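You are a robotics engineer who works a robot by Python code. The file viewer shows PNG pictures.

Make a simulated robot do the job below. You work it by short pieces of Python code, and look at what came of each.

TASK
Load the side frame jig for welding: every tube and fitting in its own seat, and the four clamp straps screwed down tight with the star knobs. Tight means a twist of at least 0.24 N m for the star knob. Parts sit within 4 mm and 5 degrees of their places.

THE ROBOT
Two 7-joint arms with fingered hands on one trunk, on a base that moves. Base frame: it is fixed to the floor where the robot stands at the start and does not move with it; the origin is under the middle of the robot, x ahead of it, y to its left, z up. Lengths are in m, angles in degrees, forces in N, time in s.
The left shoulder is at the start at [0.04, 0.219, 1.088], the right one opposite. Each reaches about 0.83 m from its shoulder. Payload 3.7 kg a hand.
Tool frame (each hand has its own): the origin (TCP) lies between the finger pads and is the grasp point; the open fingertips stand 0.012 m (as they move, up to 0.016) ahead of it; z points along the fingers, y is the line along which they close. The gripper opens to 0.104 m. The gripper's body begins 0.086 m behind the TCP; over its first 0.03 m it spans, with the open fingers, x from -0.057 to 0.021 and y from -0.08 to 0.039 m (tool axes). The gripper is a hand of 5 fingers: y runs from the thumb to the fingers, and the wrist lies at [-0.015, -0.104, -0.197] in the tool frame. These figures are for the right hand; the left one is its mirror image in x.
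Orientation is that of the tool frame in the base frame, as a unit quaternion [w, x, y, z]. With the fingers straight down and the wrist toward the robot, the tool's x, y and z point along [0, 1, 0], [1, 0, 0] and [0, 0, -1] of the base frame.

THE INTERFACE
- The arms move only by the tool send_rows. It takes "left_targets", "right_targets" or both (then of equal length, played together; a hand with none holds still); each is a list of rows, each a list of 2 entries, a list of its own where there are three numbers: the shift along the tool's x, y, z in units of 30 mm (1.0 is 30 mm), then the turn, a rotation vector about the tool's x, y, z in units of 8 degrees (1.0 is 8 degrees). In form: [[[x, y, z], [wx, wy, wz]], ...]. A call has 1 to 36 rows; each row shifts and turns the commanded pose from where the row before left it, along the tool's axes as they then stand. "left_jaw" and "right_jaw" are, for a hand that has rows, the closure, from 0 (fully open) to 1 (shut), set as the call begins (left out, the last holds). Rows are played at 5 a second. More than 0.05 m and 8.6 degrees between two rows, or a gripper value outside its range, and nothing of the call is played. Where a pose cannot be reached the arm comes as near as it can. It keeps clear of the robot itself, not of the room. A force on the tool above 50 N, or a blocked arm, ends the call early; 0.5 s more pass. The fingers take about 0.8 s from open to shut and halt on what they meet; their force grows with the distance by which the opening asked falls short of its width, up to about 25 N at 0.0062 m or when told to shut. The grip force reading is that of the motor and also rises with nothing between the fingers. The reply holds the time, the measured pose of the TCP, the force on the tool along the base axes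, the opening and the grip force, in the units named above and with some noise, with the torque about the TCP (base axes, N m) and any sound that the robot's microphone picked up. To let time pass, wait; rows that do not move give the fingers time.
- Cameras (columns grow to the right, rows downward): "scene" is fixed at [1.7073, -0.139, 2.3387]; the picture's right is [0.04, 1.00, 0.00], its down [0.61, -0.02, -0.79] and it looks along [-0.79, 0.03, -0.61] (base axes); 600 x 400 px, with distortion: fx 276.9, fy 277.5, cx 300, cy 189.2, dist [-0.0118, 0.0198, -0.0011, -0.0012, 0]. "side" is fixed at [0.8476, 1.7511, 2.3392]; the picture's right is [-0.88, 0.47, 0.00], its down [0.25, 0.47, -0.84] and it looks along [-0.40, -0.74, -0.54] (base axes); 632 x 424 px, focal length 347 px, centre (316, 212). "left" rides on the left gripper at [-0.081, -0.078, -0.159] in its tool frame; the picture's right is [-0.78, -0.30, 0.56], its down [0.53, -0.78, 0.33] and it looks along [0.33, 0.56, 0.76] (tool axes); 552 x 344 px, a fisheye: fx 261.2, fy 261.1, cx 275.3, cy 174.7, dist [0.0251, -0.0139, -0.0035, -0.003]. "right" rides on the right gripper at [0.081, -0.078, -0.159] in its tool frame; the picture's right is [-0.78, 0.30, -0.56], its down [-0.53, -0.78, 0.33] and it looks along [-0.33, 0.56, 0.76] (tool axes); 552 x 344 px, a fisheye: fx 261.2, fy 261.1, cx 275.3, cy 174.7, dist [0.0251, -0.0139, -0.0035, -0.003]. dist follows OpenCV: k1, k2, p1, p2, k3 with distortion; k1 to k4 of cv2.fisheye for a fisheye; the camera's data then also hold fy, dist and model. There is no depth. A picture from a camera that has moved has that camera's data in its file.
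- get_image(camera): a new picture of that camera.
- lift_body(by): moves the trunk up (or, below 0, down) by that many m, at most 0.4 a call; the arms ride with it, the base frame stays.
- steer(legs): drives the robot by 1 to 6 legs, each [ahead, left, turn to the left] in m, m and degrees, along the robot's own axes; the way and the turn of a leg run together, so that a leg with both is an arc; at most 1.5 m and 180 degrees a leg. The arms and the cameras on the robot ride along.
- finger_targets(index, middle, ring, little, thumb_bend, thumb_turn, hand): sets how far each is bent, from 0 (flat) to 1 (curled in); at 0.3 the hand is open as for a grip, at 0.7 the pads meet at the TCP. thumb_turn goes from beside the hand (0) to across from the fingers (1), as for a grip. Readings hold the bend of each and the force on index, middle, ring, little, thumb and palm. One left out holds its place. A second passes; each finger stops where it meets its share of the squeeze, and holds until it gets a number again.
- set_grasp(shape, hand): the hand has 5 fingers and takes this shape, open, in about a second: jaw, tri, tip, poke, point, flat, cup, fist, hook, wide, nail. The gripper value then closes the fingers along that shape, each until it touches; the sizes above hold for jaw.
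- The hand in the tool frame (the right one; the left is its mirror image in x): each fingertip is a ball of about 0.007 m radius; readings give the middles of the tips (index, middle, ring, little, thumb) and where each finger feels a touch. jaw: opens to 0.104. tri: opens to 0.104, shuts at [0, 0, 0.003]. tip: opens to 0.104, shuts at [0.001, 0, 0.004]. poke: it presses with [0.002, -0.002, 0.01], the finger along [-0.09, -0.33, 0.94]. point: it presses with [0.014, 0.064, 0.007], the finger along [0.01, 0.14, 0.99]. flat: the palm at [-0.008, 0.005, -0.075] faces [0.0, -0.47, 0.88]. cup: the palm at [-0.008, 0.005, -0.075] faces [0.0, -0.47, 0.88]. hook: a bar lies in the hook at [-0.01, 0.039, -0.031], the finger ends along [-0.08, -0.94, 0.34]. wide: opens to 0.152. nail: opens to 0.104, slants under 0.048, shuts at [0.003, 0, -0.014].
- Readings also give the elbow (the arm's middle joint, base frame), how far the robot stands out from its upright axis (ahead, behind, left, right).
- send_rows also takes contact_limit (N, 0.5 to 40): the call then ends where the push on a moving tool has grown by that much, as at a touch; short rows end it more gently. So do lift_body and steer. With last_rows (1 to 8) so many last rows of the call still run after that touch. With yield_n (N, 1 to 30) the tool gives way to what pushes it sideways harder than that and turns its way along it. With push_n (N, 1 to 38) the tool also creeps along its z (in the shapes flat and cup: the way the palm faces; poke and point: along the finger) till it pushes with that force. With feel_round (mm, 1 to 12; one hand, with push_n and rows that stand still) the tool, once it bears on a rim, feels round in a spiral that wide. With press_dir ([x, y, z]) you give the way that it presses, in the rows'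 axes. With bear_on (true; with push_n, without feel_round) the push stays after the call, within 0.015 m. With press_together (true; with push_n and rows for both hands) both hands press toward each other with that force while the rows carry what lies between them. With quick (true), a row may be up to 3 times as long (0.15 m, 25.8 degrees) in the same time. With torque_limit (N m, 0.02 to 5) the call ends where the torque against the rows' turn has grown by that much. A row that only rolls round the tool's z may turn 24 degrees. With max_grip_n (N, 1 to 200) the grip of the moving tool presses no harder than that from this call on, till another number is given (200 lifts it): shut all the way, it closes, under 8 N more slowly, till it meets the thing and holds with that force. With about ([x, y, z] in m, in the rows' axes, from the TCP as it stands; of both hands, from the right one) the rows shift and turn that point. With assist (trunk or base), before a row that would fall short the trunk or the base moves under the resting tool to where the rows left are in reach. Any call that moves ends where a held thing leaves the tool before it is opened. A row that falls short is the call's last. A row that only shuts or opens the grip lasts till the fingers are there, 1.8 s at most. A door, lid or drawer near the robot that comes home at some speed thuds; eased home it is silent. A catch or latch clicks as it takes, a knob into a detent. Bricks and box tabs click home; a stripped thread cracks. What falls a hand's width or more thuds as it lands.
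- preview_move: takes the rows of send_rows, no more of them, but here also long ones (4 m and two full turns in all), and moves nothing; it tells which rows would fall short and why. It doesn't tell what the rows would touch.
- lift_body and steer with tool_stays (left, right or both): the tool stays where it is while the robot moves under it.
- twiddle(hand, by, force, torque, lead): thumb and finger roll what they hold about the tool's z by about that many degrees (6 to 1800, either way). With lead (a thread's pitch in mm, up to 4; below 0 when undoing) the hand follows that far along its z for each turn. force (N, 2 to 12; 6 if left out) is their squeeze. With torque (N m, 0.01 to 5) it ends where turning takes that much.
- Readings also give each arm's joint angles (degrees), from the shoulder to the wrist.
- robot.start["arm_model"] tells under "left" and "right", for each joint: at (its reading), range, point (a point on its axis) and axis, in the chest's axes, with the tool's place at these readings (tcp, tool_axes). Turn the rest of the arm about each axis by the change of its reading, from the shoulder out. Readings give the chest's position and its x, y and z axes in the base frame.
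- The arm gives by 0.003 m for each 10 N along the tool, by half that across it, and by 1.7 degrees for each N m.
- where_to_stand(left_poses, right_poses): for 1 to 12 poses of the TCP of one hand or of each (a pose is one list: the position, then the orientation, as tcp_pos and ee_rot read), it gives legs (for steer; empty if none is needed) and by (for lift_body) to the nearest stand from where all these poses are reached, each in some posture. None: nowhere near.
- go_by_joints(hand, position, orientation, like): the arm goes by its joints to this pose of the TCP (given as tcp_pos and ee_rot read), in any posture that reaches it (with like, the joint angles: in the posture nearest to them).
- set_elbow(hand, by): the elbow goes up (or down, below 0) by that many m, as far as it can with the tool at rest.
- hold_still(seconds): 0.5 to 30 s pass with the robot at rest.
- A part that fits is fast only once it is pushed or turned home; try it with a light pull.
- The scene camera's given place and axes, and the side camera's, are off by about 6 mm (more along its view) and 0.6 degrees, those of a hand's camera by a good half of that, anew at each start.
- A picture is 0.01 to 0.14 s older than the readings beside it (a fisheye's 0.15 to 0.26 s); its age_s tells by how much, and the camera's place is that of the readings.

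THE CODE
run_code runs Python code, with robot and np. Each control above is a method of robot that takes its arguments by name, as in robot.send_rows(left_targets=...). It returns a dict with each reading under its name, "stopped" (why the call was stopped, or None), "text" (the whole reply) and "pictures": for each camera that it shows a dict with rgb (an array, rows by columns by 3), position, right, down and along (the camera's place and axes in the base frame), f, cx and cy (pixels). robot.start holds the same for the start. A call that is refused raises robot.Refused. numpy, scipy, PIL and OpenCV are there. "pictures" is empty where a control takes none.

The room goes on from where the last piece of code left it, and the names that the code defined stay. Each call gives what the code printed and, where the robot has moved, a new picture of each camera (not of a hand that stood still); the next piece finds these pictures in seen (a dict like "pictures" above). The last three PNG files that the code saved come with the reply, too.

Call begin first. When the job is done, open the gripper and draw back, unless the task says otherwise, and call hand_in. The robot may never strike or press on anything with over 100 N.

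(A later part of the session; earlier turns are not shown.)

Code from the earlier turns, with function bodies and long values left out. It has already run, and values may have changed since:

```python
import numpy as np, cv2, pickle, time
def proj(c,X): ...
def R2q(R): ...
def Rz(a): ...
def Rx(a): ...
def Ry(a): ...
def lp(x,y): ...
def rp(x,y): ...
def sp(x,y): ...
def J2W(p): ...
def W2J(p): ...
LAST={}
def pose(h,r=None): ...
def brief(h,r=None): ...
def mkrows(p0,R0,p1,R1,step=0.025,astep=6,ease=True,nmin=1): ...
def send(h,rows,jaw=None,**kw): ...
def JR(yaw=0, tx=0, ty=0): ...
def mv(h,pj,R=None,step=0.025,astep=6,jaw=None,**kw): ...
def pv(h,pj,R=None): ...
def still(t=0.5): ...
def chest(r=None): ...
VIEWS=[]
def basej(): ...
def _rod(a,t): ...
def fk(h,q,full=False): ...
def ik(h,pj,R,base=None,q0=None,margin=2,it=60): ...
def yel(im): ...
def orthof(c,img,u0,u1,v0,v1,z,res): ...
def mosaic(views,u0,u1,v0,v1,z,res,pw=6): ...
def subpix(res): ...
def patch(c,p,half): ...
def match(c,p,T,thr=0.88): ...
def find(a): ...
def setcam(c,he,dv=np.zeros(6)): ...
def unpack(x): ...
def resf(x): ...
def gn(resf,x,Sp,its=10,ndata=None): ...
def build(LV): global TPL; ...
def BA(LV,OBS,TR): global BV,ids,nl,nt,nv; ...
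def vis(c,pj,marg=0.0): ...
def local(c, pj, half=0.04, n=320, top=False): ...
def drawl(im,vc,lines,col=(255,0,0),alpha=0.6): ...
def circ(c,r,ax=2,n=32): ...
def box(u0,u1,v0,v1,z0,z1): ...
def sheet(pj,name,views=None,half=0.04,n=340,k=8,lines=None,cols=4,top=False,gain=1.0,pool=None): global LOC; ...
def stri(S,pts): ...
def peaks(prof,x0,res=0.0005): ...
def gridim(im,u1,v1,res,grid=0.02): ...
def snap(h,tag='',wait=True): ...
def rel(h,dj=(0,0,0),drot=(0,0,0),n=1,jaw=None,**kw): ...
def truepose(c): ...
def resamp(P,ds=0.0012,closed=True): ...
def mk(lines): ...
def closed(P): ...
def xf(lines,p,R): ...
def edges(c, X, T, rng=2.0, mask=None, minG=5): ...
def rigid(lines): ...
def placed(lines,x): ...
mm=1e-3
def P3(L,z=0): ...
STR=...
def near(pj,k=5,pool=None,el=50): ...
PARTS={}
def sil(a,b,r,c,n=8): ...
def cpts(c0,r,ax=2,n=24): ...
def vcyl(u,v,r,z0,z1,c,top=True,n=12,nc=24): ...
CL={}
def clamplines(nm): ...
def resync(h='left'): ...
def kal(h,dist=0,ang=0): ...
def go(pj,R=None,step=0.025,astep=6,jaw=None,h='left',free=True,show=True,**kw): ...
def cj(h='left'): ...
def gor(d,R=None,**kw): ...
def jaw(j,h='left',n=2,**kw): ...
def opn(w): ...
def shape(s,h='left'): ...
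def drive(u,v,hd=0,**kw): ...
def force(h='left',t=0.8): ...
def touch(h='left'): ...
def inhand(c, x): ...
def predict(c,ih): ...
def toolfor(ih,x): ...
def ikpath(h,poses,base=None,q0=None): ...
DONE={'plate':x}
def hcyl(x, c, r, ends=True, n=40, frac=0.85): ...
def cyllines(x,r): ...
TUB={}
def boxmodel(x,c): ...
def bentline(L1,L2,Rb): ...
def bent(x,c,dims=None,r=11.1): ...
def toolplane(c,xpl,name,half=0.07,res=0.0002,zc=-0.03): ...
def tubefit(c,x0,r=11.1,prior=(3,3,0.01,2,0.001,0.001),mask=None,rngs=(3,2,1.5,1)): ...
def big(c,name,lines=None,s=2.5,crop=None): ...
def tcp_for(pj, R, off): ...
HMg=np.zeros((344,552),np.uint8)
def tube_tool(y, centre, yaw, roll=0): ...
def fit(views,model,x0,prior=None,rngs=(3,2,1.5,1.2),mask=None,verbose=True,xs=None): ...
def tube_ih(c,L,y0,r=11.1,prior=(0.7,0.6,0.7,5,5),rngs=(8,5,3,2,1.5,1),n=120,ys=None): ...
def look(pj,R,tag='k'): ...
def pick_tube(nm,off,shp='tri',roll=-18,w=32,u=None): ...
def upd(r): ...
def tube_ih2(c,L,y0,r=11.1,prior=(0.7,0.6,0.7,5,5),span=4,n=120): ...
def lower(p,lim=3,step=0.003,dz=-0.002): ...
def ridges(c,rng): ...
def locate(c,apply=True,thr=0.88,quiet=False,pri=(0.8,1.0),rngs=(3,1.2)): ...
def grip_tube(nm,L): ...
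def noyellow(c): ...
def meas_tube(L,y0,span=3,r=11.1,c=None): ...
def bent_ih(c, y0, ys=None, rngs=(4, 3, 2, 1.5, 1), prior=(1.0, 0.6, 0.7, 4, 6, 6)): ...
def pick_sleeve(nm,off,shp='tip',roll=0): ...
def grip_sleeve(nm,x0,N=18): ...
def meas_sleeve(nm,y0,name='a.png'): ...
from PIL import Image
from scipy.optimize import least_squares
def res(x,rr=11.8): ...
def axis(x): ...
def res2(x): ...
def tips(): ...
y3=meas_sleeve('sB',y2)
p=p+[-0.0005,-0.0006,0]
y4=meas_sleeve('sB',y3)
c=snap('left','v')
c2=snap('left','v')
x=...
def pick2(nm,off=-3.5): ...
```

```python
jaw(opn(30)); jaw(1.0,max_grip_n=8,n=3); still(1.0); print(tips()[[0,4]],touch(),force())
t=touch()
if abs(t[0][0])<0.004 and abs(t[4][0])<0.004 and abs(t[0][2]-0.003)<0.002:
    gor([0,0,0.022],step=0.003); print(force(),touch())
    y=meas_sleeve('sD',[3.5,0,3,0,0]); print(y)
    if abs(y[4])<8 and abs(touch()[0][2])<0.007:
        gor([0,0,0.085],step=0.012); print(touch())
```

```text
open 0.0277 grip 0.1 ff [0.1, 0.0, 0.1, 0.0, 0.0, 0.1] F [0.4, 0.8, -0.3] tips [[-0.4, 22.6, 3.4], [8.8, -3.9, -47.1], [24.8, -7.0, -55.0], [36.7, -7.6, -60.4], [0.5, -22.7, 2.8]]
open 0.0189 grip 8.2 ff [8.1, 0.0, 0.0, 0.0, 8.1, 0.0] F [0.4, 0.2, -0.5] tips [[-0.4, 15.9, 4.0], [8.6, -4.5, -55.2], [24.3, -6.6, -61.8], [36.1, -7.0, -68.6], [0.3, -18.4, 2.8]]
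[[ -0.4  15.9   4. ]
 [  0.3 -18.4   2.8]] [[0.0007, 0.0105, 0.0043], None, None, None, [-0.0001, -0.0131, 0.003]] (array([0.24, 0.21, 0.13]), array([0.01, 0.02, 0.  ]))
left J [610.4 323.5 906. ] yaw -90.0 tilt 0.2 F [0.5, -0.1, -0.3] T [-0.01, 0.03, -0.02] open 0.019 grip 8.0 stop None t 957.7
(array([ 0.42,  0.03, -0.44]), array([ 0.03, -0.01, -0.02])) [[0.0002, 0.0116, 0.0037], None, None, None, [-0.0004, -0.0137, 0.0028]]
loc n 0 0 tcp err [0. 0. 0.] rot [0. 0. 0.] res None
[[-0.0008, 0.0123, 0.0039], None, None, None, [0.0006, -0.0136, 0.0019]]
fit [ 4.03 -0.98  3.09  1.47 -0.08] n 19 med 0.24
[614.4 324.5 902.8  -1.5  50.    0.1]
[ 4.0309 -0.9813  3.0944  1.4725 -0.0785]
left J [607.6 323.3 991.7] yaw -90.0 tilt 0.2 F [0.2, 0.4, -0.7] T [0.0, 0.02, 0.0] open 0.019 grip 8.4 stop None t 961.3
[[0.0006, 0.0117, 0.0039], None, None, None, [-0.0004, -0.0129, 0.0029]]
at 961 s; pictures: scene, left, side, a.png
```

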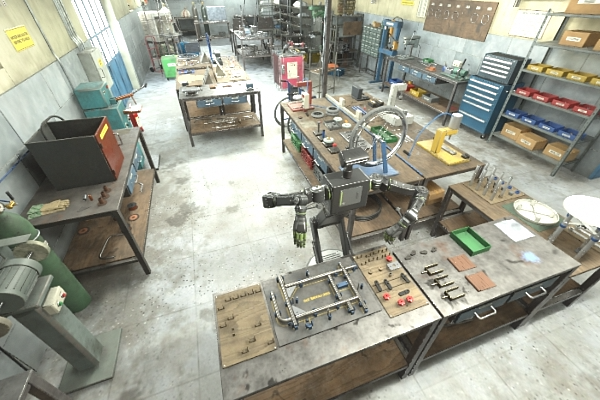

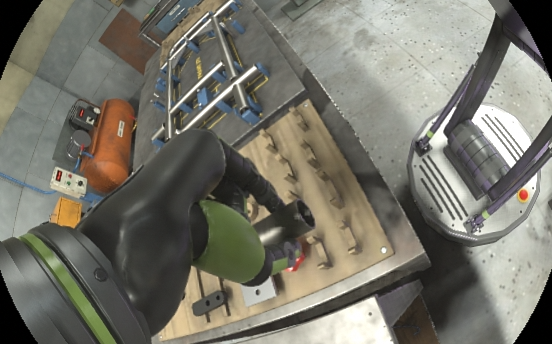

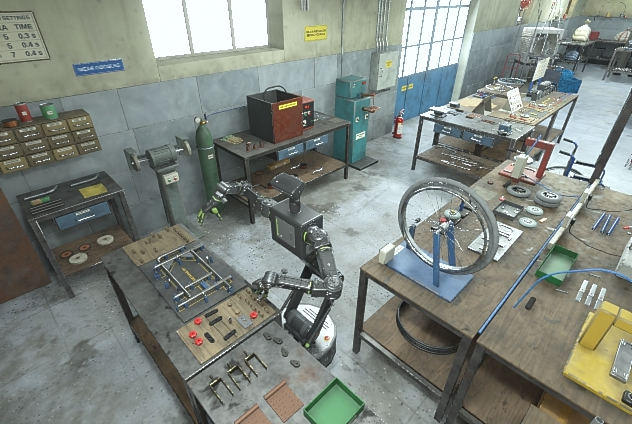

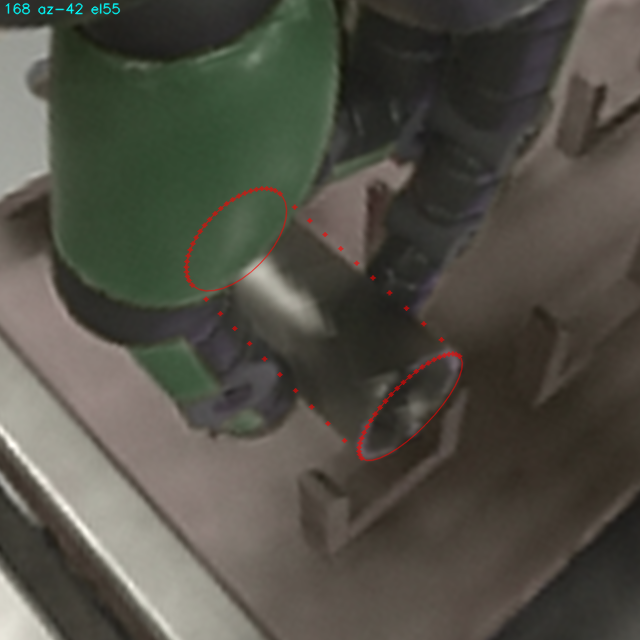

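```python
drive(0.222,-0.34,0); drive(0.222,-0.34,-27); print(cj(),touch())
p,R=tube_tool(y*[1,1,1,0.5,0.5],[891.2,-338.6,889.9],-90,0); print(p)
go(p+[0,0,0.095],R); go(p+[0,0,0.026],R,step=0.012); print(LAST['left_joint angles'])
y2=meas_sleeve('sD',y); print(y2)
```

```text
base [ 0.2242 -0.3387  0.5703] None
base [  0.2202  -0.3356 -26.7297] None
[ 0.6358 -0.3784  0.9911] [[-0.0002, 0.0126, 0.0043], None, None, None, [0.0002, -0.0129, 0.0026]]
[ 0.8872 -0.3396  0.893 ]
left J [ 888.3 -339.8  987.1] yaw -89.6 tilt 0.2 F [0.5, 0.1, -0.1] T [0.0, 0.01, -0.01] open 0.0182 grip 8.4 stop None t 971.1
left J [ 888.2 -339.8  918.8] yaw -89.1 tilt 0.2 F [0.6, 0.2, -0.5] T [0.03, -0.01, -0.01] open 0.0184 grip 7.9 stop None t 973.2
[71.2, 44.6, -71.3, 56.2, 107.8, -65.8, -60.3]
loc n 64 3 tcp err [-0.2  -0.42  0.18] rot [-0.01  0.01  0.02] res 0.1
[[-0.0004, 0.0126, 0.0033], None, None, None, [-0.0015, -0.0123, 0.003]]
fit [ 3.79  0.33  3.02 -1.94 -1.3 ] n 22 med 0.22
[ 891.8 -340.1  916.1    2.8   50.    -1.4]
[ 3.7871  0.3347  3.0178 -1.9434 -1.3031]
at 974 s; pictures: scene, right, left, side, a.png
```

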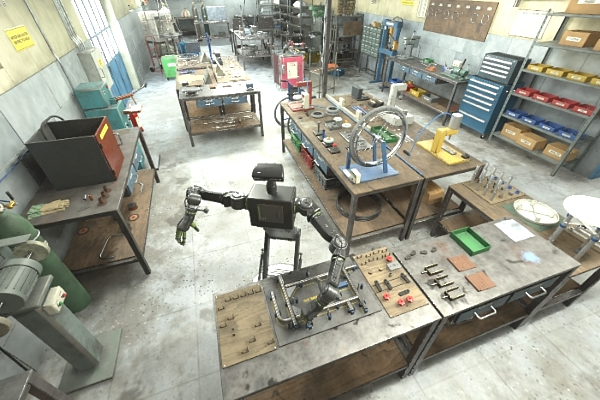

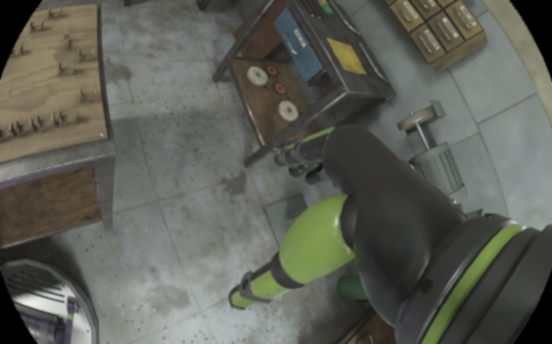

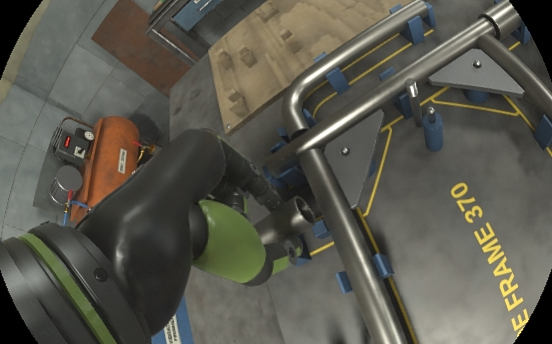

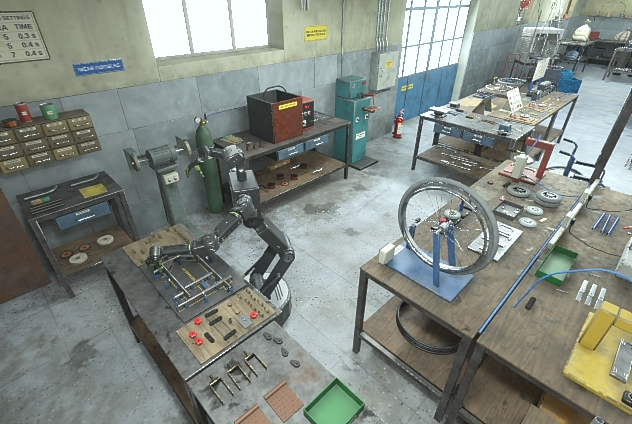

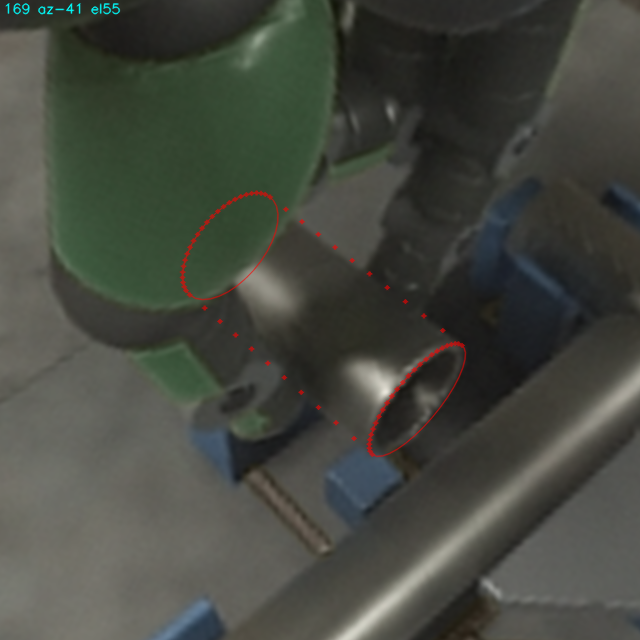

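```python
p,R=tube_tool(np.array([3.8,0.1,3.0,-0.8,-0.6]),[891.2,-338.6,889.9],-90,0); p=p+[0,0.0003,0]; print(p)
go(p+[0,0,0.021],R,step=0.003,contact_limit=3,free=False)
y3=meas_sleeve('sD',y2)
lower(p,lim=2.5,step=0.002)
c=snap('left','g'); locate(c)
sheet(np.array([0.891,-0.3386,0.89]),'b.png',views=[c],half=0.06,n=640,lines=cyllines([891,-338.6,889.9,0,50,0],12.5))
```

```text
[ 0.8874 -0.3382  0.8929]
left J [ 888.1 -338.2  913.3] yaw -90.4 tilt 0.7 F [0.3, 0.2, -0.8] T [0.03, -0.02, 0.04] open 0.0182 grip 8.1 stop None t 974.5
loc n 57 3 tcp err [ 0.32 -0.41  2.49] rot [-0.05  0.    0.01] res 0.08
[[-0.001, 0.0125, 0.0042], None, None, None, [-0.0005, -0.0119, 0.0027]]
fit [ 3.66  0.81  2.78 -1.11  0.34] n 17 med 0.16
[ 892.2 -339.3  913.     0.7   50.     0.9]
left J [ 887.2 -339.6  892.6] yaw -90.4 tilt 0.6 F [0.1, 0.9, 1.6] T [0.0, 0.0, 0.01] open 0.0178 grip 8.2 stop None t 978.3
(array([0.15, 0.95, 0.78]), array([-0.02,  0.01,  0.  ])) [[-0.0002, 0.0131, 0.0037], None, None, None, [-0.0002, -0.0121, 0.0032]]
loc n 68 2 tcp err [-0.07 -0.87 -0.5 ] rot [0.01 0.02 0.02] res 0.05
at 980 s; pictures: scene, left, side, a.png, b.png
```

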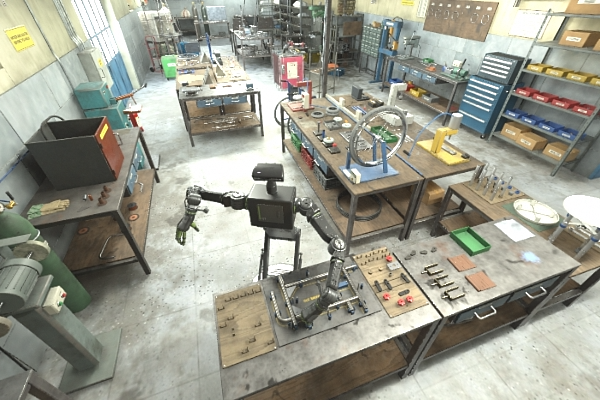

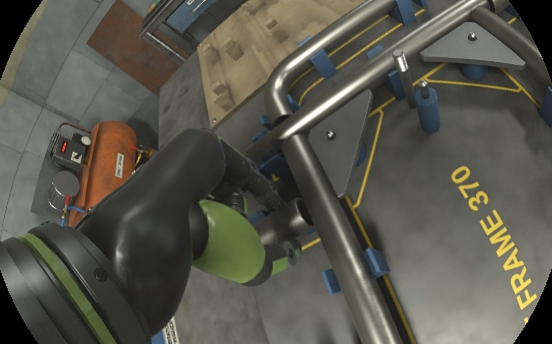

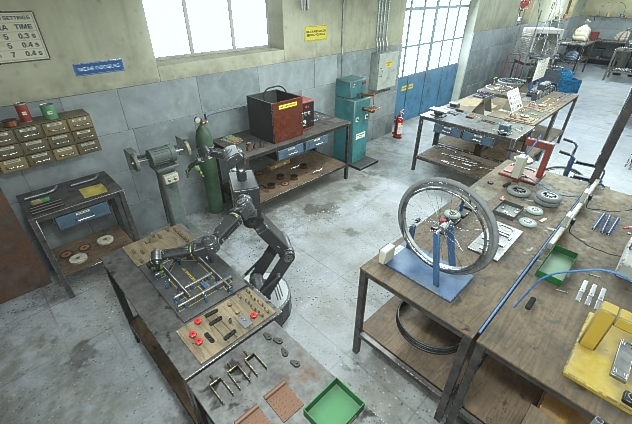

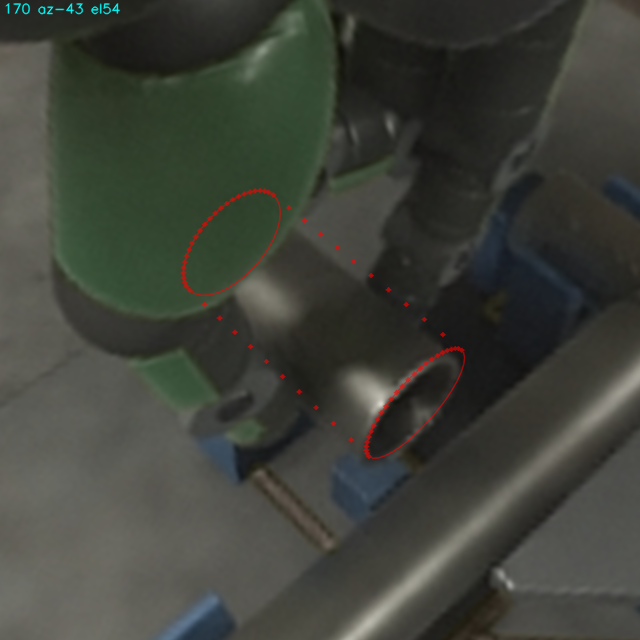

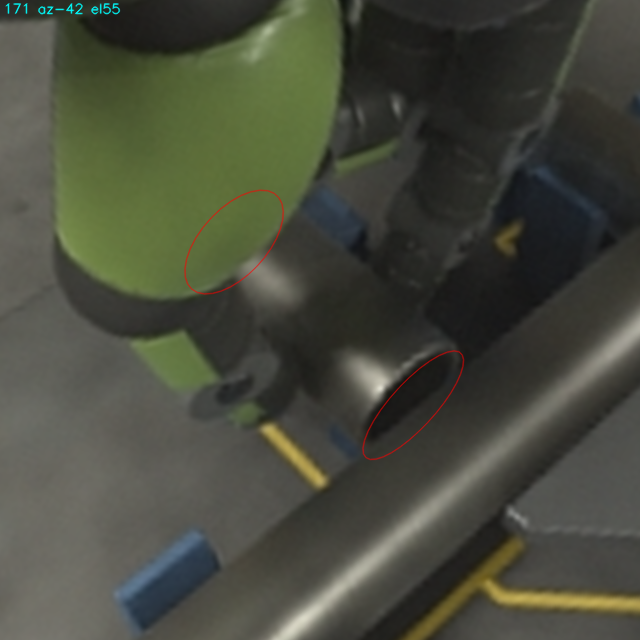

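```python
jaw(opn(28)); jaw(opn(34)); print(force(),touch())
gor([0,0,0.03],step=0.005,contact_limit=4); gor([0,0,0.04])
c=snap('left','v'); locate(c); noyellow(c)
gor([0.03,-0.03,0.01]); c2=snap('left','v'); locate(c2); noyellow(c2)
for cc in [c,c2]:
    x=tubefit(cc,[890.8,-338.6,889.9,0,50,0],r=12.5,mask=HMg,rngs=(2,1.5,1))
DONE['sD']=x
sheet(np.array(x[:3])*mm,'a.png',views=[c,c2],half=0.05,n=560,lines=cyllines(x,12.5)+[[q] for q in hcyl(x,c,12.5,n=12)[0]],cols=2)
print(CL, PARTS)
print([np.round(np.array(l)[[0,len(l)//2]]*1e3,1) for l in STR])
```

```text
open 0.0296 grip 0.1 ff [0.1, 0.1, 0.0, 0.0, 0.1, 0.0] F [-0.1, -1.1, 0.2] tips [[0.5, 21.2, 4.4], [8.7, -5.0, -49.1], [24.6, -5.8, -57.3], [36.1, -7.7, -62.8], [0.2, -22.1, 2.6]]
open 0.0343 grip 0.1 ff [0.0, 0.0, 0.0, 0.0, 0.0, 0.0] F [-0.2, 0.2, -0.8] tips [[-0.4, 23.7, 3.6], [8.4, -4.0, -47.7], [25.2, -7.4, -56.2], [37.0, -7.6, -61.7], [-0.3, -25.0, 2.9]]
(array([-0.1 , -0.02, -0.18]), array([-0.02, -0.01,  0.01])) None
left J [ 887.6 -338.7  923.1] yaw -90.4 tilt 0.7 F [-1.0, 0.1, 0.3] T [-0.01, -0.02, -0.01] open 0.0348 grip 0.0 stop None t 984.4
left J [ 886.5 -338.   960.7] yaw -90.4 tilt 0.7 F [1.1, 0.1, -0.1] T [0.01, -0.01, -0.01] open 0.0348 grip 0.2 stop None t 985.3
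loc n 71 4 tcp err [-0.08  0.47 -0.89] rot [0.03 0.03 0.01] res 0.11
left J [ 917.4 -370.2  971.5] yaw -90.9 tilt 0.7 F [-0.3, 0.2, 0.2] T [0.01, 0.0, -0.02] open 0.0348 grip 0.1 stop None t 986.6
loc n 58 2 tcp err [0.24 0.15 0.76] rot [-0.01 -0.    0.03] res 0.07
fit [ 891.85 -339.16  889.9    -0.75   50.      0.  ] n 150 med 0.15
fit [ 891.85 -339.11  889.9    -0.84   50.      0.  ] n 197 med 0.17
{'C1': (array([793.7277,  38.1273,   7.8932, 900.8927]), array([793.5236,  14.2025,   3.6035])), 'C2': (array([ 905.6036, -218.7818,    7.8889,  901.0028]), array([ 881.7818, -218.6061,    3.5466])), 'C3': (array([ 601.5295, -238.6527,    7.8839,  900.8246]), array([ 625.7884, -238.7812,    3.5571])), 'C4': (array([ 753.5012, -356.6685,    7.926 ,  900.8089]), array([ 753.3599, -380.7187,    3.7423]))} {'g1': array([708.8751, 226.0859, 879.9541,  -0.267 ]), 'g2': array([708.5483, 151.1094, 880.3602,  -0.134 ]), 'plate': array([726.4518, 309.2085, 879.3001,  -0.522 ]), 's1': array([823.0278, 324.6366, 878.3286,   4.2873]), 's2': array([827.5844, 198.8985, 878.3483,   0.2996]), 's3': array([817.0118, 137.1404, 878.4232,  -6.1503]), 's4': array([906.1011, 264.5321, 869.8444, -87.6748])}
[array([[ 34. , -11. ,   0. ],
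       [-34.6,   2.8,   0. ]]), array([[ 4.8,  0. ,  0. ],
       [-4.8,  0. ,  0. ]]), array([[-20.1,   0. ,   0. ],
       [-27.9,   0. ,   0. ]])]
at 987 s; pictures: scene, left, side, a.png
```

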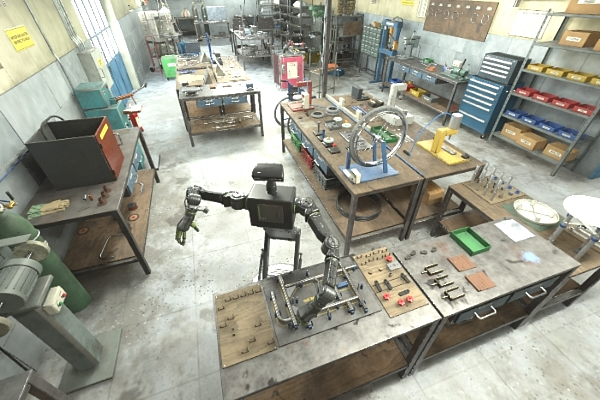

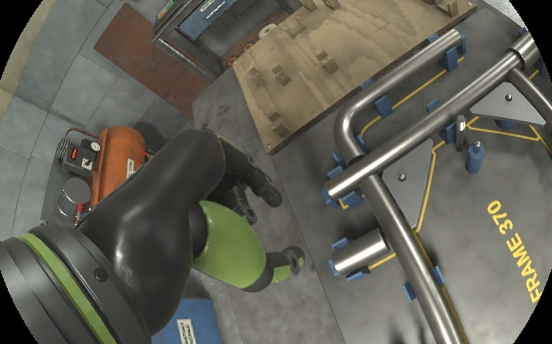

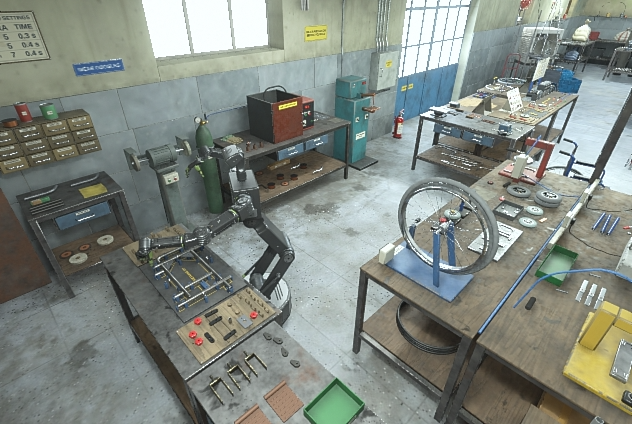

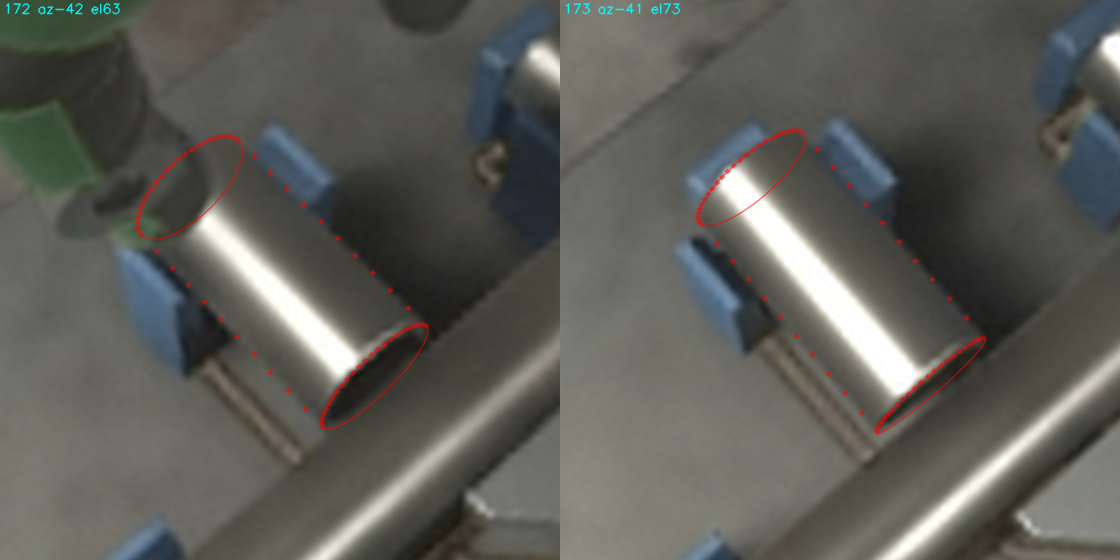

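```python
go([0.68,-0.38,0.99],JR(-115))
drive(0.22,-0.34,0); drive(0.22,0.12,0); print(cj())
KV=[]
for pj,R_ in [([0.66,0.25,0.97],JR(-60)),([0.70,0.30,0.95],JR(0)),([0.68,0.36,0.95],JR(20)),([0.72,0.27,0.95],JR(-45,0,0))]:
    go(pj,R_); cc=snap('left','k'); locate(cc); KV.append(cc)
S=sheet(np.array([0.6695,0.3114,0.88]),'a.png',views=KV+near(np.array([0.6695,0.3114,0.88]),4,el=20),half=0.035,n=340,cols=4)
```

```text
left J [ 680.6 -379.2  990. ] yaw -115.2 tilt 0.3 F [0.5, 0.7, -0.2] T [0.03, -0.02, -0.01] open 0.0348 grip 0.1 stop None t 989.9
base [ 0.2251 -0.3425 -0.2297] None
base [0.2115 0.13   0.2703] None
[0.6396 0.3045 0.9904]
left J [659.4 249.8 968.9] yaw -60.0 tilt 0.3 F [1.1, 0.8, 0.3] T [-0.03, 0.0, 0.03] open 0.0348 grip 0.0 stop None t 998.4
loc n 0 0 tcp err [ 0.  0. -0.] rot [0. 0. 0.] res None
left J [700.3 298.1 951.3] yaw -0.1 tilt 0.1 F [-0.4, -0.3, 0.2] T [-0.02, 0.0, 0.01] open 0.0348 grip 0.0 stop None t 1001.6
loc n 1 0 tcp err [ 0.01 -0.13  0.1 ] rot [-0. -0. -0.] res 0.29
left J [678.5 359.4 949.7] yaw 19.9 tilt 0.3 F [-0.4, -0.3, -0.1] T [0.0, -0.02, 0.0] open 0.0348 grip 0.0 stop None t 1003.8
loc n 0 0 tcp err [0. 0. 0.] rot [0. 0. 0.] res None
left J [719.6 271.7 950. ] yaw -44.7 tilt 0.3 F [0.7, 0.1, -0.1] T [0.0, 0.01, -0.01] open 0.0348 grip 0.2 stop None t 1007.4
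loc n 4 0 tcp err [-0.84 -0.04 -0.01] rot [-0.01  0.02 -0.02] res 0.07
at 1008 s; pictures: scene, right, left, side, a.png
```

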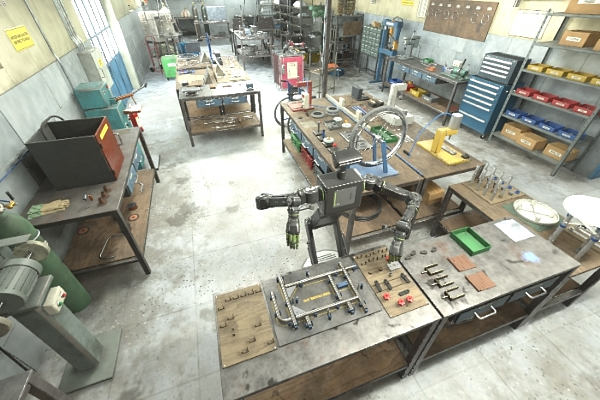

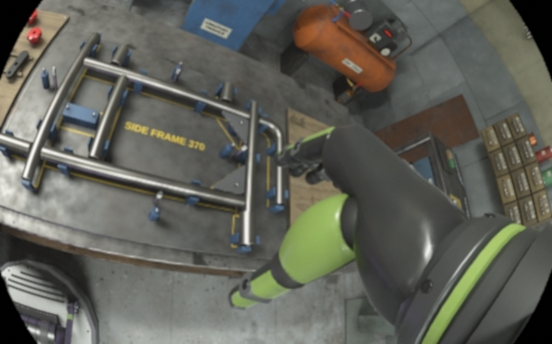

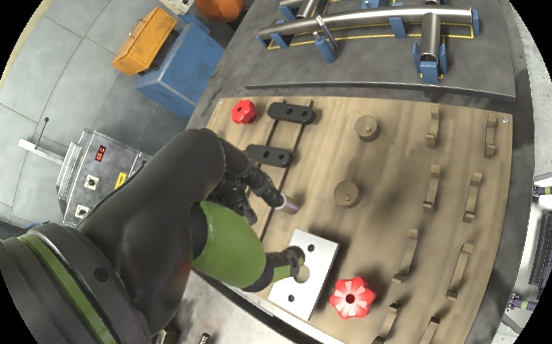

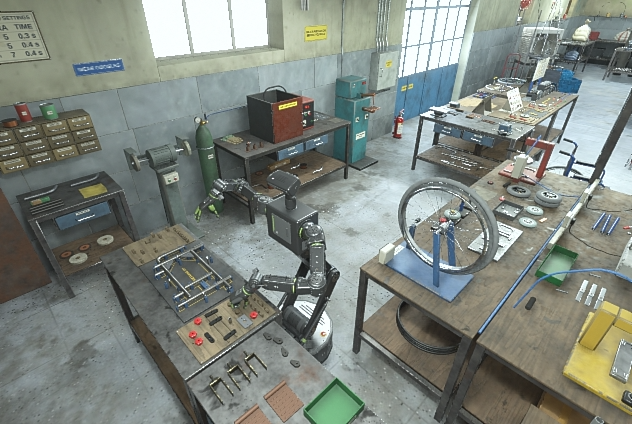

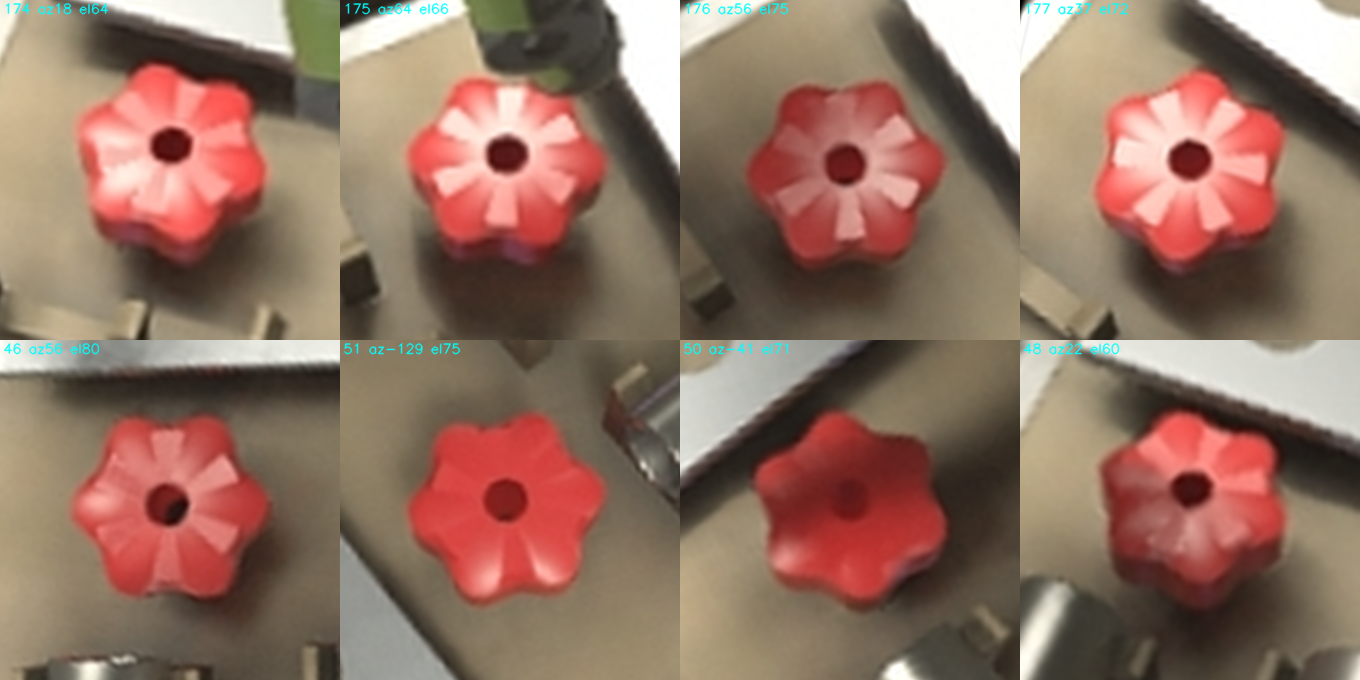

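```python
KN={'k1':[958,258.7],'k2':[960,200.6],'k3':[901,141],'k4':[669.5,311.4]}
def elev(c,pj):
    d=W2J(np.array(c['position']))-pj; return np.degrees(np.arctan2(d[2],np.hypot(d[0],d[1]))),np.linalg.norm(d)
out=[]
for nm in KN:
    pj=np.array([*KN[nm],880])*mm
    L=[(elev(v,pj),v) for v in VIEWS if v['cam']=='left' and vis(v,pj)]
    L=sorted([l for l in L if l[0][0]<40],key=lambda l:l[0][1])
    print(nm,[(l[1]['id'],round(l[0][0]),round(l[0][1],2)) for l in L[:8]])
    out.append([l[1] for l in L[:4]])
ims=[]
for nm,vs in zip(KN,out):
    if not vs: continue
    sheet(np.array([*KN[nm],876])*mm,'t.png',views=vs,half=0.035,n=300,cols=4); ims.append(np.array(Image.open('t.png').convert('RGB')))
W=max(i.shape[1] for i in ims); Image.fromarray(np.vstack([np.pad(i,((0,0),(0,W-i.shape[1]),(0,0))) for i in ims])).save('a.png')
```

```text
k1 [(46, 36, np.float64(0.39)), (176, 35, np.float64(0.4)), (47, 35, np.float64(0.4)), (175, 34, np.float64(0.41)), (2, 40, np.float64(0.44)), (53, 33, np.float64(0.45)), (48, 29, np.float64(0.47)), (49, 28, np.float64(0.49))]
k2 [(47, 36, np.float64(0.39)), (46, 35, np.float64(0.39)), (175, 34, np.float64(0.41)), (53, 36, np.float64(0.42)), (2, 40, np.float64(0.44)), (10, 37, np.float64(0.47)), (49, 29, np.float64(0.48)), (48, 29, np.float64(0.48))]
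k3 [(72, 27, np.float64(0.35)), (73, 27, np.float64(0.35)), (71, 27, np.float64(0.35)), (46, 38, np.float64(0.37)), (175, 39, np.float64(0.37)), (176, 38, np.float64(0.37)), (177, 36, np.float64(0.39)), (151, 24, np.float64(0.41))]
k4 [(80, 37, np.float64(0.27)), (79, 37, np.float64(0.27)), (31, 23, np.float64(0.77)), (76, 12, np.float64(0.82)), (75, 14, np.float64(0.82))]
at 1008 s; pictures: t.png, a.png
```

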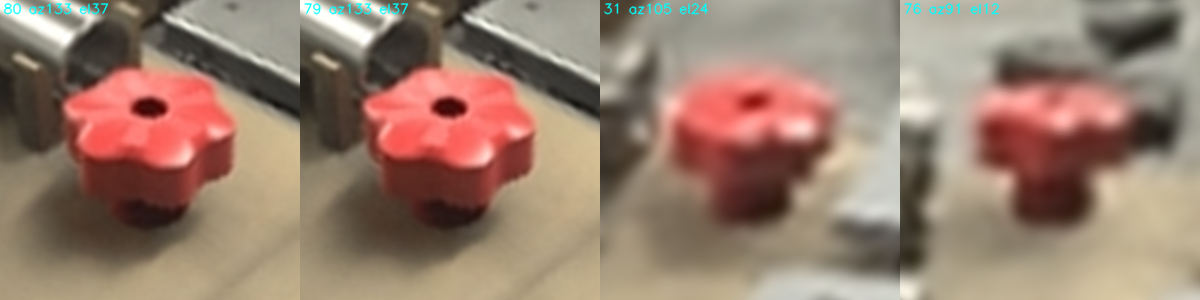

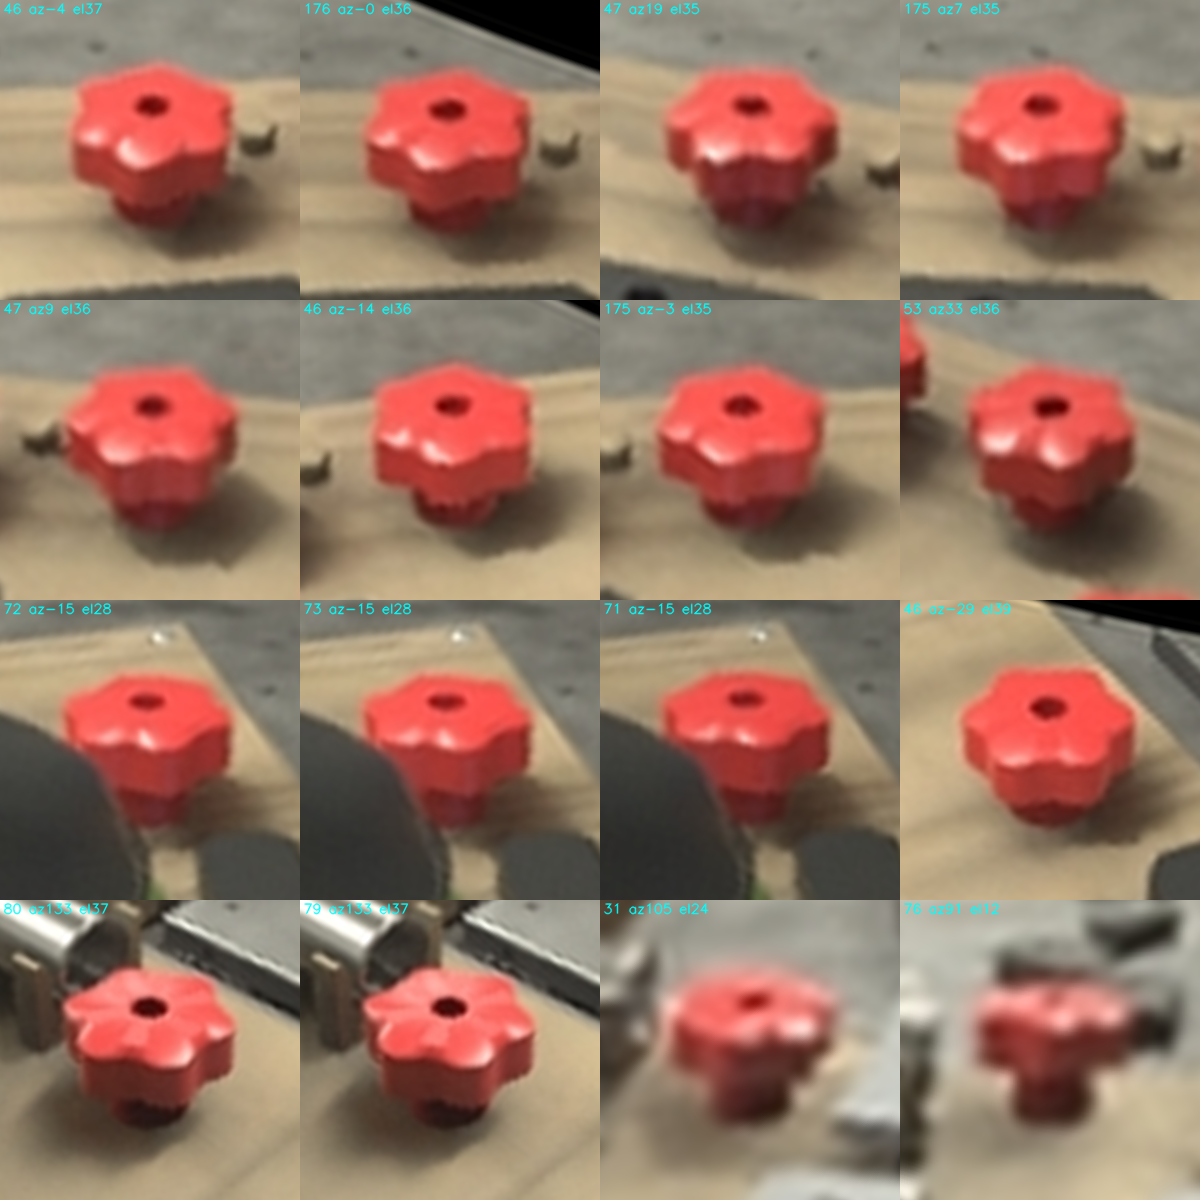

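```python
import cv2
KD=dict(R=18.4,A=1.7,zt=-2.0,zb=-14.0,rh=9.0,H=27.0,ro=4.2)
def knoblines(d=KD):
    th=np.linspace(0,2*np.pi,73); r=d['R']+d['A']*np.cos(6*th)
    st=lambda z,k=1:np.c_[k*r*np.cos(th),k*r*np.sin(th),0*th+z]*mm
    ci=lambda r_,z:np.c_[r_*np.cos(th),r_*np.sin(th),0*th+z]*mm
    return [ci(d['ro'],0),st(d['zt']),st(d['zb']),ci(d['rh'],-d['H'])]
def redness(im):
    f=im.astype(float)+4; return (f[...,0]-f[...,1])/(f[...,0]+f[...,1])
def kpose(x):
    return np.array(x[:3])*mm, Rz(x[3])@ (Rx(x[4])@Ry(x[5]) if len(x)>4 else np.eye(3))
def kplaced(x,d=KD):
    p_=np.array(x[:3])*mm; Q=(Rx(x[4])@Ry(x[5]) if len(x)>4 else np.eye(3))@Rz(x[3])
    return [p_+l@Q.T for l in knoblines(d)]
# which frame do proj / drawl take?
cc=KV[1]; print(proj(cc,J2W(np.array([0.6695,0.3114,0.8885]))), proj(cc,np.array([0.6695,0.3114,0.8885])))
print(J2W(np.array([[0.6695,0.3114,0.8885],[0,0,0]])))
S=sheet(np.array([0.6695,0.3114,0.88]),'a.png',views=KV+[VIEWS[80],VIEWS[46],VIEWS[50],VIEWS[51]],half=0.03,n=340,cols=4,lines=kplaced([669.5,311.4,888.5,34]))
print(type(S), VIEWS[80]['id'])
```

```text
[315.9805 270.6214] [470.9762  99.9185]
[[0.5515 0.4909 0.8885]
 [0.     0.     0.    ]]
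<class 'tuple'> 80
at 1008 s; pictures: a.png
```

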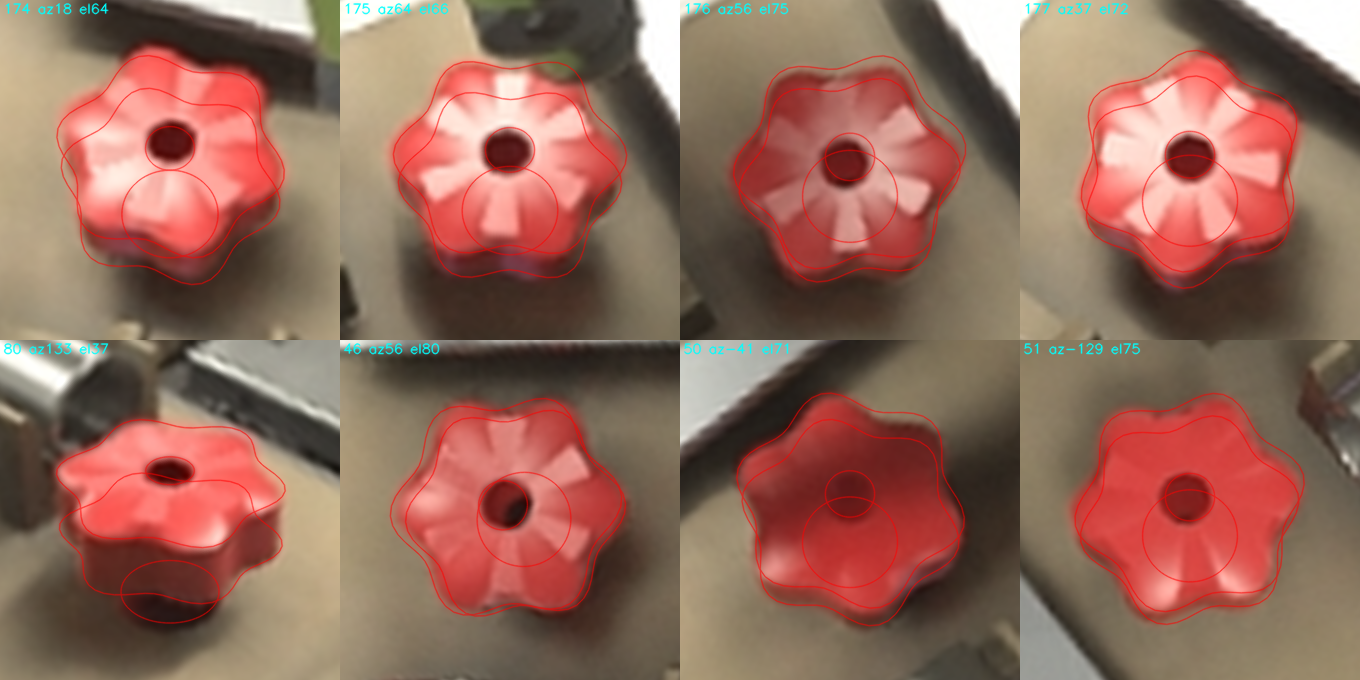

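```python
from scipy.ndimage import map_coordinates, gaussian_filter1d
def kpts(x,d):
    L=kplaced(x,d); return [J2W(l) for l in L]
def kedges(c,x,d,rng=2.0,mask=None):
    L=kpts(x,d); U=[proj(c,l) for l in L]
    s=8; o=np.min(np.vstack(U),0)-6; sz=((np.max(np.vstack(U),0)+6-o)*s).astype(int)
    M=np.zeros((sz[1],sz[0]),np.uint8); f=lambda u:np.round((u-o)*s*16).astype(np.int32)
    cv2.fillPoly(M,[f(U[1])],255,shift=4); cv2.fillPoly(M,[f(U[2])],255,shift=4)
    for i in range(72): cv2.fillPoly(M,[f(np.array([U[1][i],U[1][i+1],U[2][i+1],U[2][i]]))],255,shift=4)
    x2=np.array(x,float); hubtop=J2W(kplaced(x,dict(d,H=-d['zb']))[3]); cv2.fillPoly(M,[cv2.convexHull(f(np.vstack([U[3],proj(c,hubtop)])))],255,shift=4)
    D=cv2.distanceTransform(M,cv2.DIST_L2,3)
    rgb=c['rgb'].astype(float); red=rgb[...,0]-rgb[...,1]; Y=rgb[...,0]
    out=[]; ts=np.linspace(-rng-1.5,rng+1.5,int((2*rng+3)/0.25)+1)
    for li in range(4):
        u=U[li][:-1]; t=np.roll(u,-1,0)-np.roll(u,1,0); n=np.c_[t[:,1],-t[:,0]]; n/=np.linalg.norm(n,axis=1)[:,None]
        if np.mean(np.sum(n*(u-u.mean(0)),1))<0: n=-n
        for i in range(0,72,3 if li==0 else (2 if li==3 else 1)):
            q=((u[i]-o)*s).round().astype(int)
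            if li>0 and D[q[1],q[0]]>2.5: continue
            P=u[i]+ts[:,None]*n[i]
            if P.min()<1 or P[:,0].max()>550 or P[:,1].max()>342: continue
            if mask is not None and mask[int(u[i][1]),int(u[i][0])]: continue
            if li==0:
                pr=map_coordinates(Y,[P[:,1],P[:,0]],order=3 if False else 1); g=np.gradient(gaussian_filter1d(pr,2))*4; 
            else:
                pr=map_coordinates(red,[P[:,1],P[:,0]],order=1); g=-np.gradient(gaussian_filter1d(pr,2))*4
            ok=np.abs(ts)<=rng; k=np.argmax(np.where(ok,g,-1e9))
            if g[k]<8 or not(ok[k-1] and ok[k+1]): continue
            w=np.clip(g-0.6*g[k],0,None)*(np.abs(ts-ts[k])<1.6); off=(w*ts).sum()/w.sum()
            out.append((li,i,n[i],u[i]+off*n[i]))
    return out
def kfit(views,x0,prior,d=KD,rngs=(3,2,1.5,1.2),mask=None,free_d=(),quiet=False):
    x0=np.array(x0,float); x=np.r_[x0,[d[k] for k in free_d]]; xp=x.copy(); pr=np.r_[prior,[1.0]*len(free_d)]; n0=len(x0)
    dd=lambda x:dict(d,**dict(zip(free_d,x[n0:])))
    for rng in rngs:
        E=[kedges(c,x[:n0],dd(x),rng,mask) for c in views]
        def rs(x):
            L=kpts(x[:n0],dd(x)); r=[]
            for c,e in zip(views,E):
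                if not e: continue
                X=np.array([L[a[0]][a[1]] for a in e]); r.append(np.sum((proj(c,X)-np.array([a[3] for a in e]))*np.array([a[2] for a in e]),1))
            r=np.concatenate(r)/0.3
            return np.r_[np.sign(r)*np.sqrt(np.log1p(r*r)),(x-xp)/pr]
        s=least_squares(rs,x,diff_step=None,x_scale=1.0); x=s.x
    n=sum(len(e) for e in E); med=np.median(np.sqrt(np.expm1(s.fun[:n]**2)))*0.3
    if not quiet: print('kfit',np.round(x,2),'n',n,'med',round(med,2))
    return x
x=kfit([VIEWS[i] for i in (46,48,50,51,80,177)],[669.5,311.4,888.5,34],(2,2,2,5),free_d=('R','A','zt','zb','ro'))
KD.update(dict(zip(('R','A','zt','zb','ro'),x[4:]))); KN['k4']=x[:4]
for cc in KV: kfit([cc],x[:4],(2,2,0.01,5))
```

```text
kfit [669.77 311.06 888.07  29.82  17.98   1.66  -1.41 -13.95   4.17] n 522 med 0.27
kfit [671.16 311.71 888.07  29.58] n 91 med 0.17
kfit [668.86 311.52 888.07  30.06] n 80 med 0.16
kfit [668.19 310.93 888.07  30.4 ] n 91 med 0.14
kfit [669.26 311.15 888.07  29.96] n 83 med 0.22
at 1008 s; pictures: none, as the robot has not moved
```

```python
print(basej())
for yaw in [60,-60]:
    print(yaw, ik('left',np.array([0.6698,0.311,0.884]),JR(yaw)), ik('left',np.array([0.762,0.185,0.884]),JR(yaw)))
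for nm in ['k1','k2','k3']:
    pj=np.array([*KN[nm][:2],885])*mm; vs=near(pj,5,el=45); print(nm,[v['id'] for v in vs])
    best=None
    for ph in [0,20,40]:
        x=kfit(vs,[*KN[nm][:2],888.07,ph],(3,3,0.3,20),rngs=(4,3,2,1.5,1.2))
    KN[nm]=x
```

```text
[0.2115 0.13   0.2703]
60 (array([  66.3,   32. ,  -85. ,  106.7,   40.4, -113. ,  128.1]), np.float64(0.0)) (array([  66. ,    3.3,  -76.7,   68.4,   30.5, -109.5,  115.2]), np.float64(0.0))
-60 (array([ 66. ,  57.1, -82.6, 104.3,  85.3, -45. , -18.3]), np.float64(0.0)) (array([ 70.3,  29.4, -82.3,  79.5,  82.4, -48.5, -14.6]), np.float64(0.0))
k1 [42, 43, 44, 4, 3]
kfit [957.96 258.42 888.3  -10.4 ] n 488 med 0.15
kfit [957.96 258.42 888.29  49.57] n 487 med 0.15
kfit [957.96 258.42 888.29  49.58] n 487 med 0.15
k2 [42, 43, 4, 45, 44]
kfit [959.9  200.14 888.36 -16.27] n 491 med 0.15
kfit [959.9  200.14 888.36  43.71] n 492 med 0.15
kfit [959.9  200.14 888.36  43.73] n 491 med 0.15
k3 [43, 42, 45, 4, 52]
kfit [900.98 141.6  888.41   1.29] n 479 med 0.12
kfit [900.98 141.6  888.41   1.29] n 479 med 0.12
kfit [900.98 141.6  888.41  61.29] n 479 med 0.12
at 1008 s; pictures: none, as the robot has not moved
```

```python
def kih(c,x):
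    pt,Rt=truepose(c); Q=(Rx(x[4])@Ry(x[5]) if len(x)>4 else np.eye(3))
    return Rt.T@(J2W(np.array(x[:3])*mm)-pt)*1e3, Rt.T@J2W(Q@np.array([0,0,-1.0]))
def ksheet(c,x,name='a.png',extra=[],half=0.045):
    return sheet(np.array([x[0],x[1],x[2]-12])*mm,name,views=[c],half=half,n=640,lines=kplaced(x,KD)+list(extra))
def knob_down(x,yaw,w=44):
    R=JR(yaw); pg=tcp_for(np.array([x[0],x[1],x[2]-7.7])*mm,R,[0,0,3.3])
    go(pg+[0,0,0.07],R,jaw=opn(w)); go(pg+[0,0,0.03],R,step=0.015); go(pg,step=0.004,contact_limit=3); print(force(),touch())
    c=snap('left','g'); locate(c); x1=kfit([c],x[:4],(3,3,0.01,5),mask=HMg); print(kih(c,x1)[0]); ksheet(c,x1); return x1
x1=knob_down(KN['k4'],-60)
```

```text
left J [670.2 311.1 953.6] yaw -60.1 tilt 0.2 F [-1.3, 0.0, -0.1] T [-0.01, -0.01, -0.03] open 0.0426 grip 0.0 stop None t 1009.2
left J [671.  311.4 912.2] yaw -60.0 tilt 0.2 F [-0.1, 0.0, 0.4] T [0.0, 0.0, 0.0] open 0.0426 grip 0.0 stop None t 1010.6
left J [669.3 310.6 884. ] yaw -60.0 tilt 0.2 F [0.0, -0.2, -1.2] T [0.0, 0.02, 0.01] open 0.0426 grip 0.0 stop None t 1012.9
(array([-0.21, -0.17, -0.04]), array([ 0.01, -0.02,  0.02])) None
loc n 0 0 tcp err [0. 0. 0.] rot [0. 0. 0.] res None
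kfit [668.62 312.06 888.07  29.68] n 17 med 0.12
[-0.0976 -1.4444 -3.9655]
at 1014 s; pictures: scene, left, side, a.png
```

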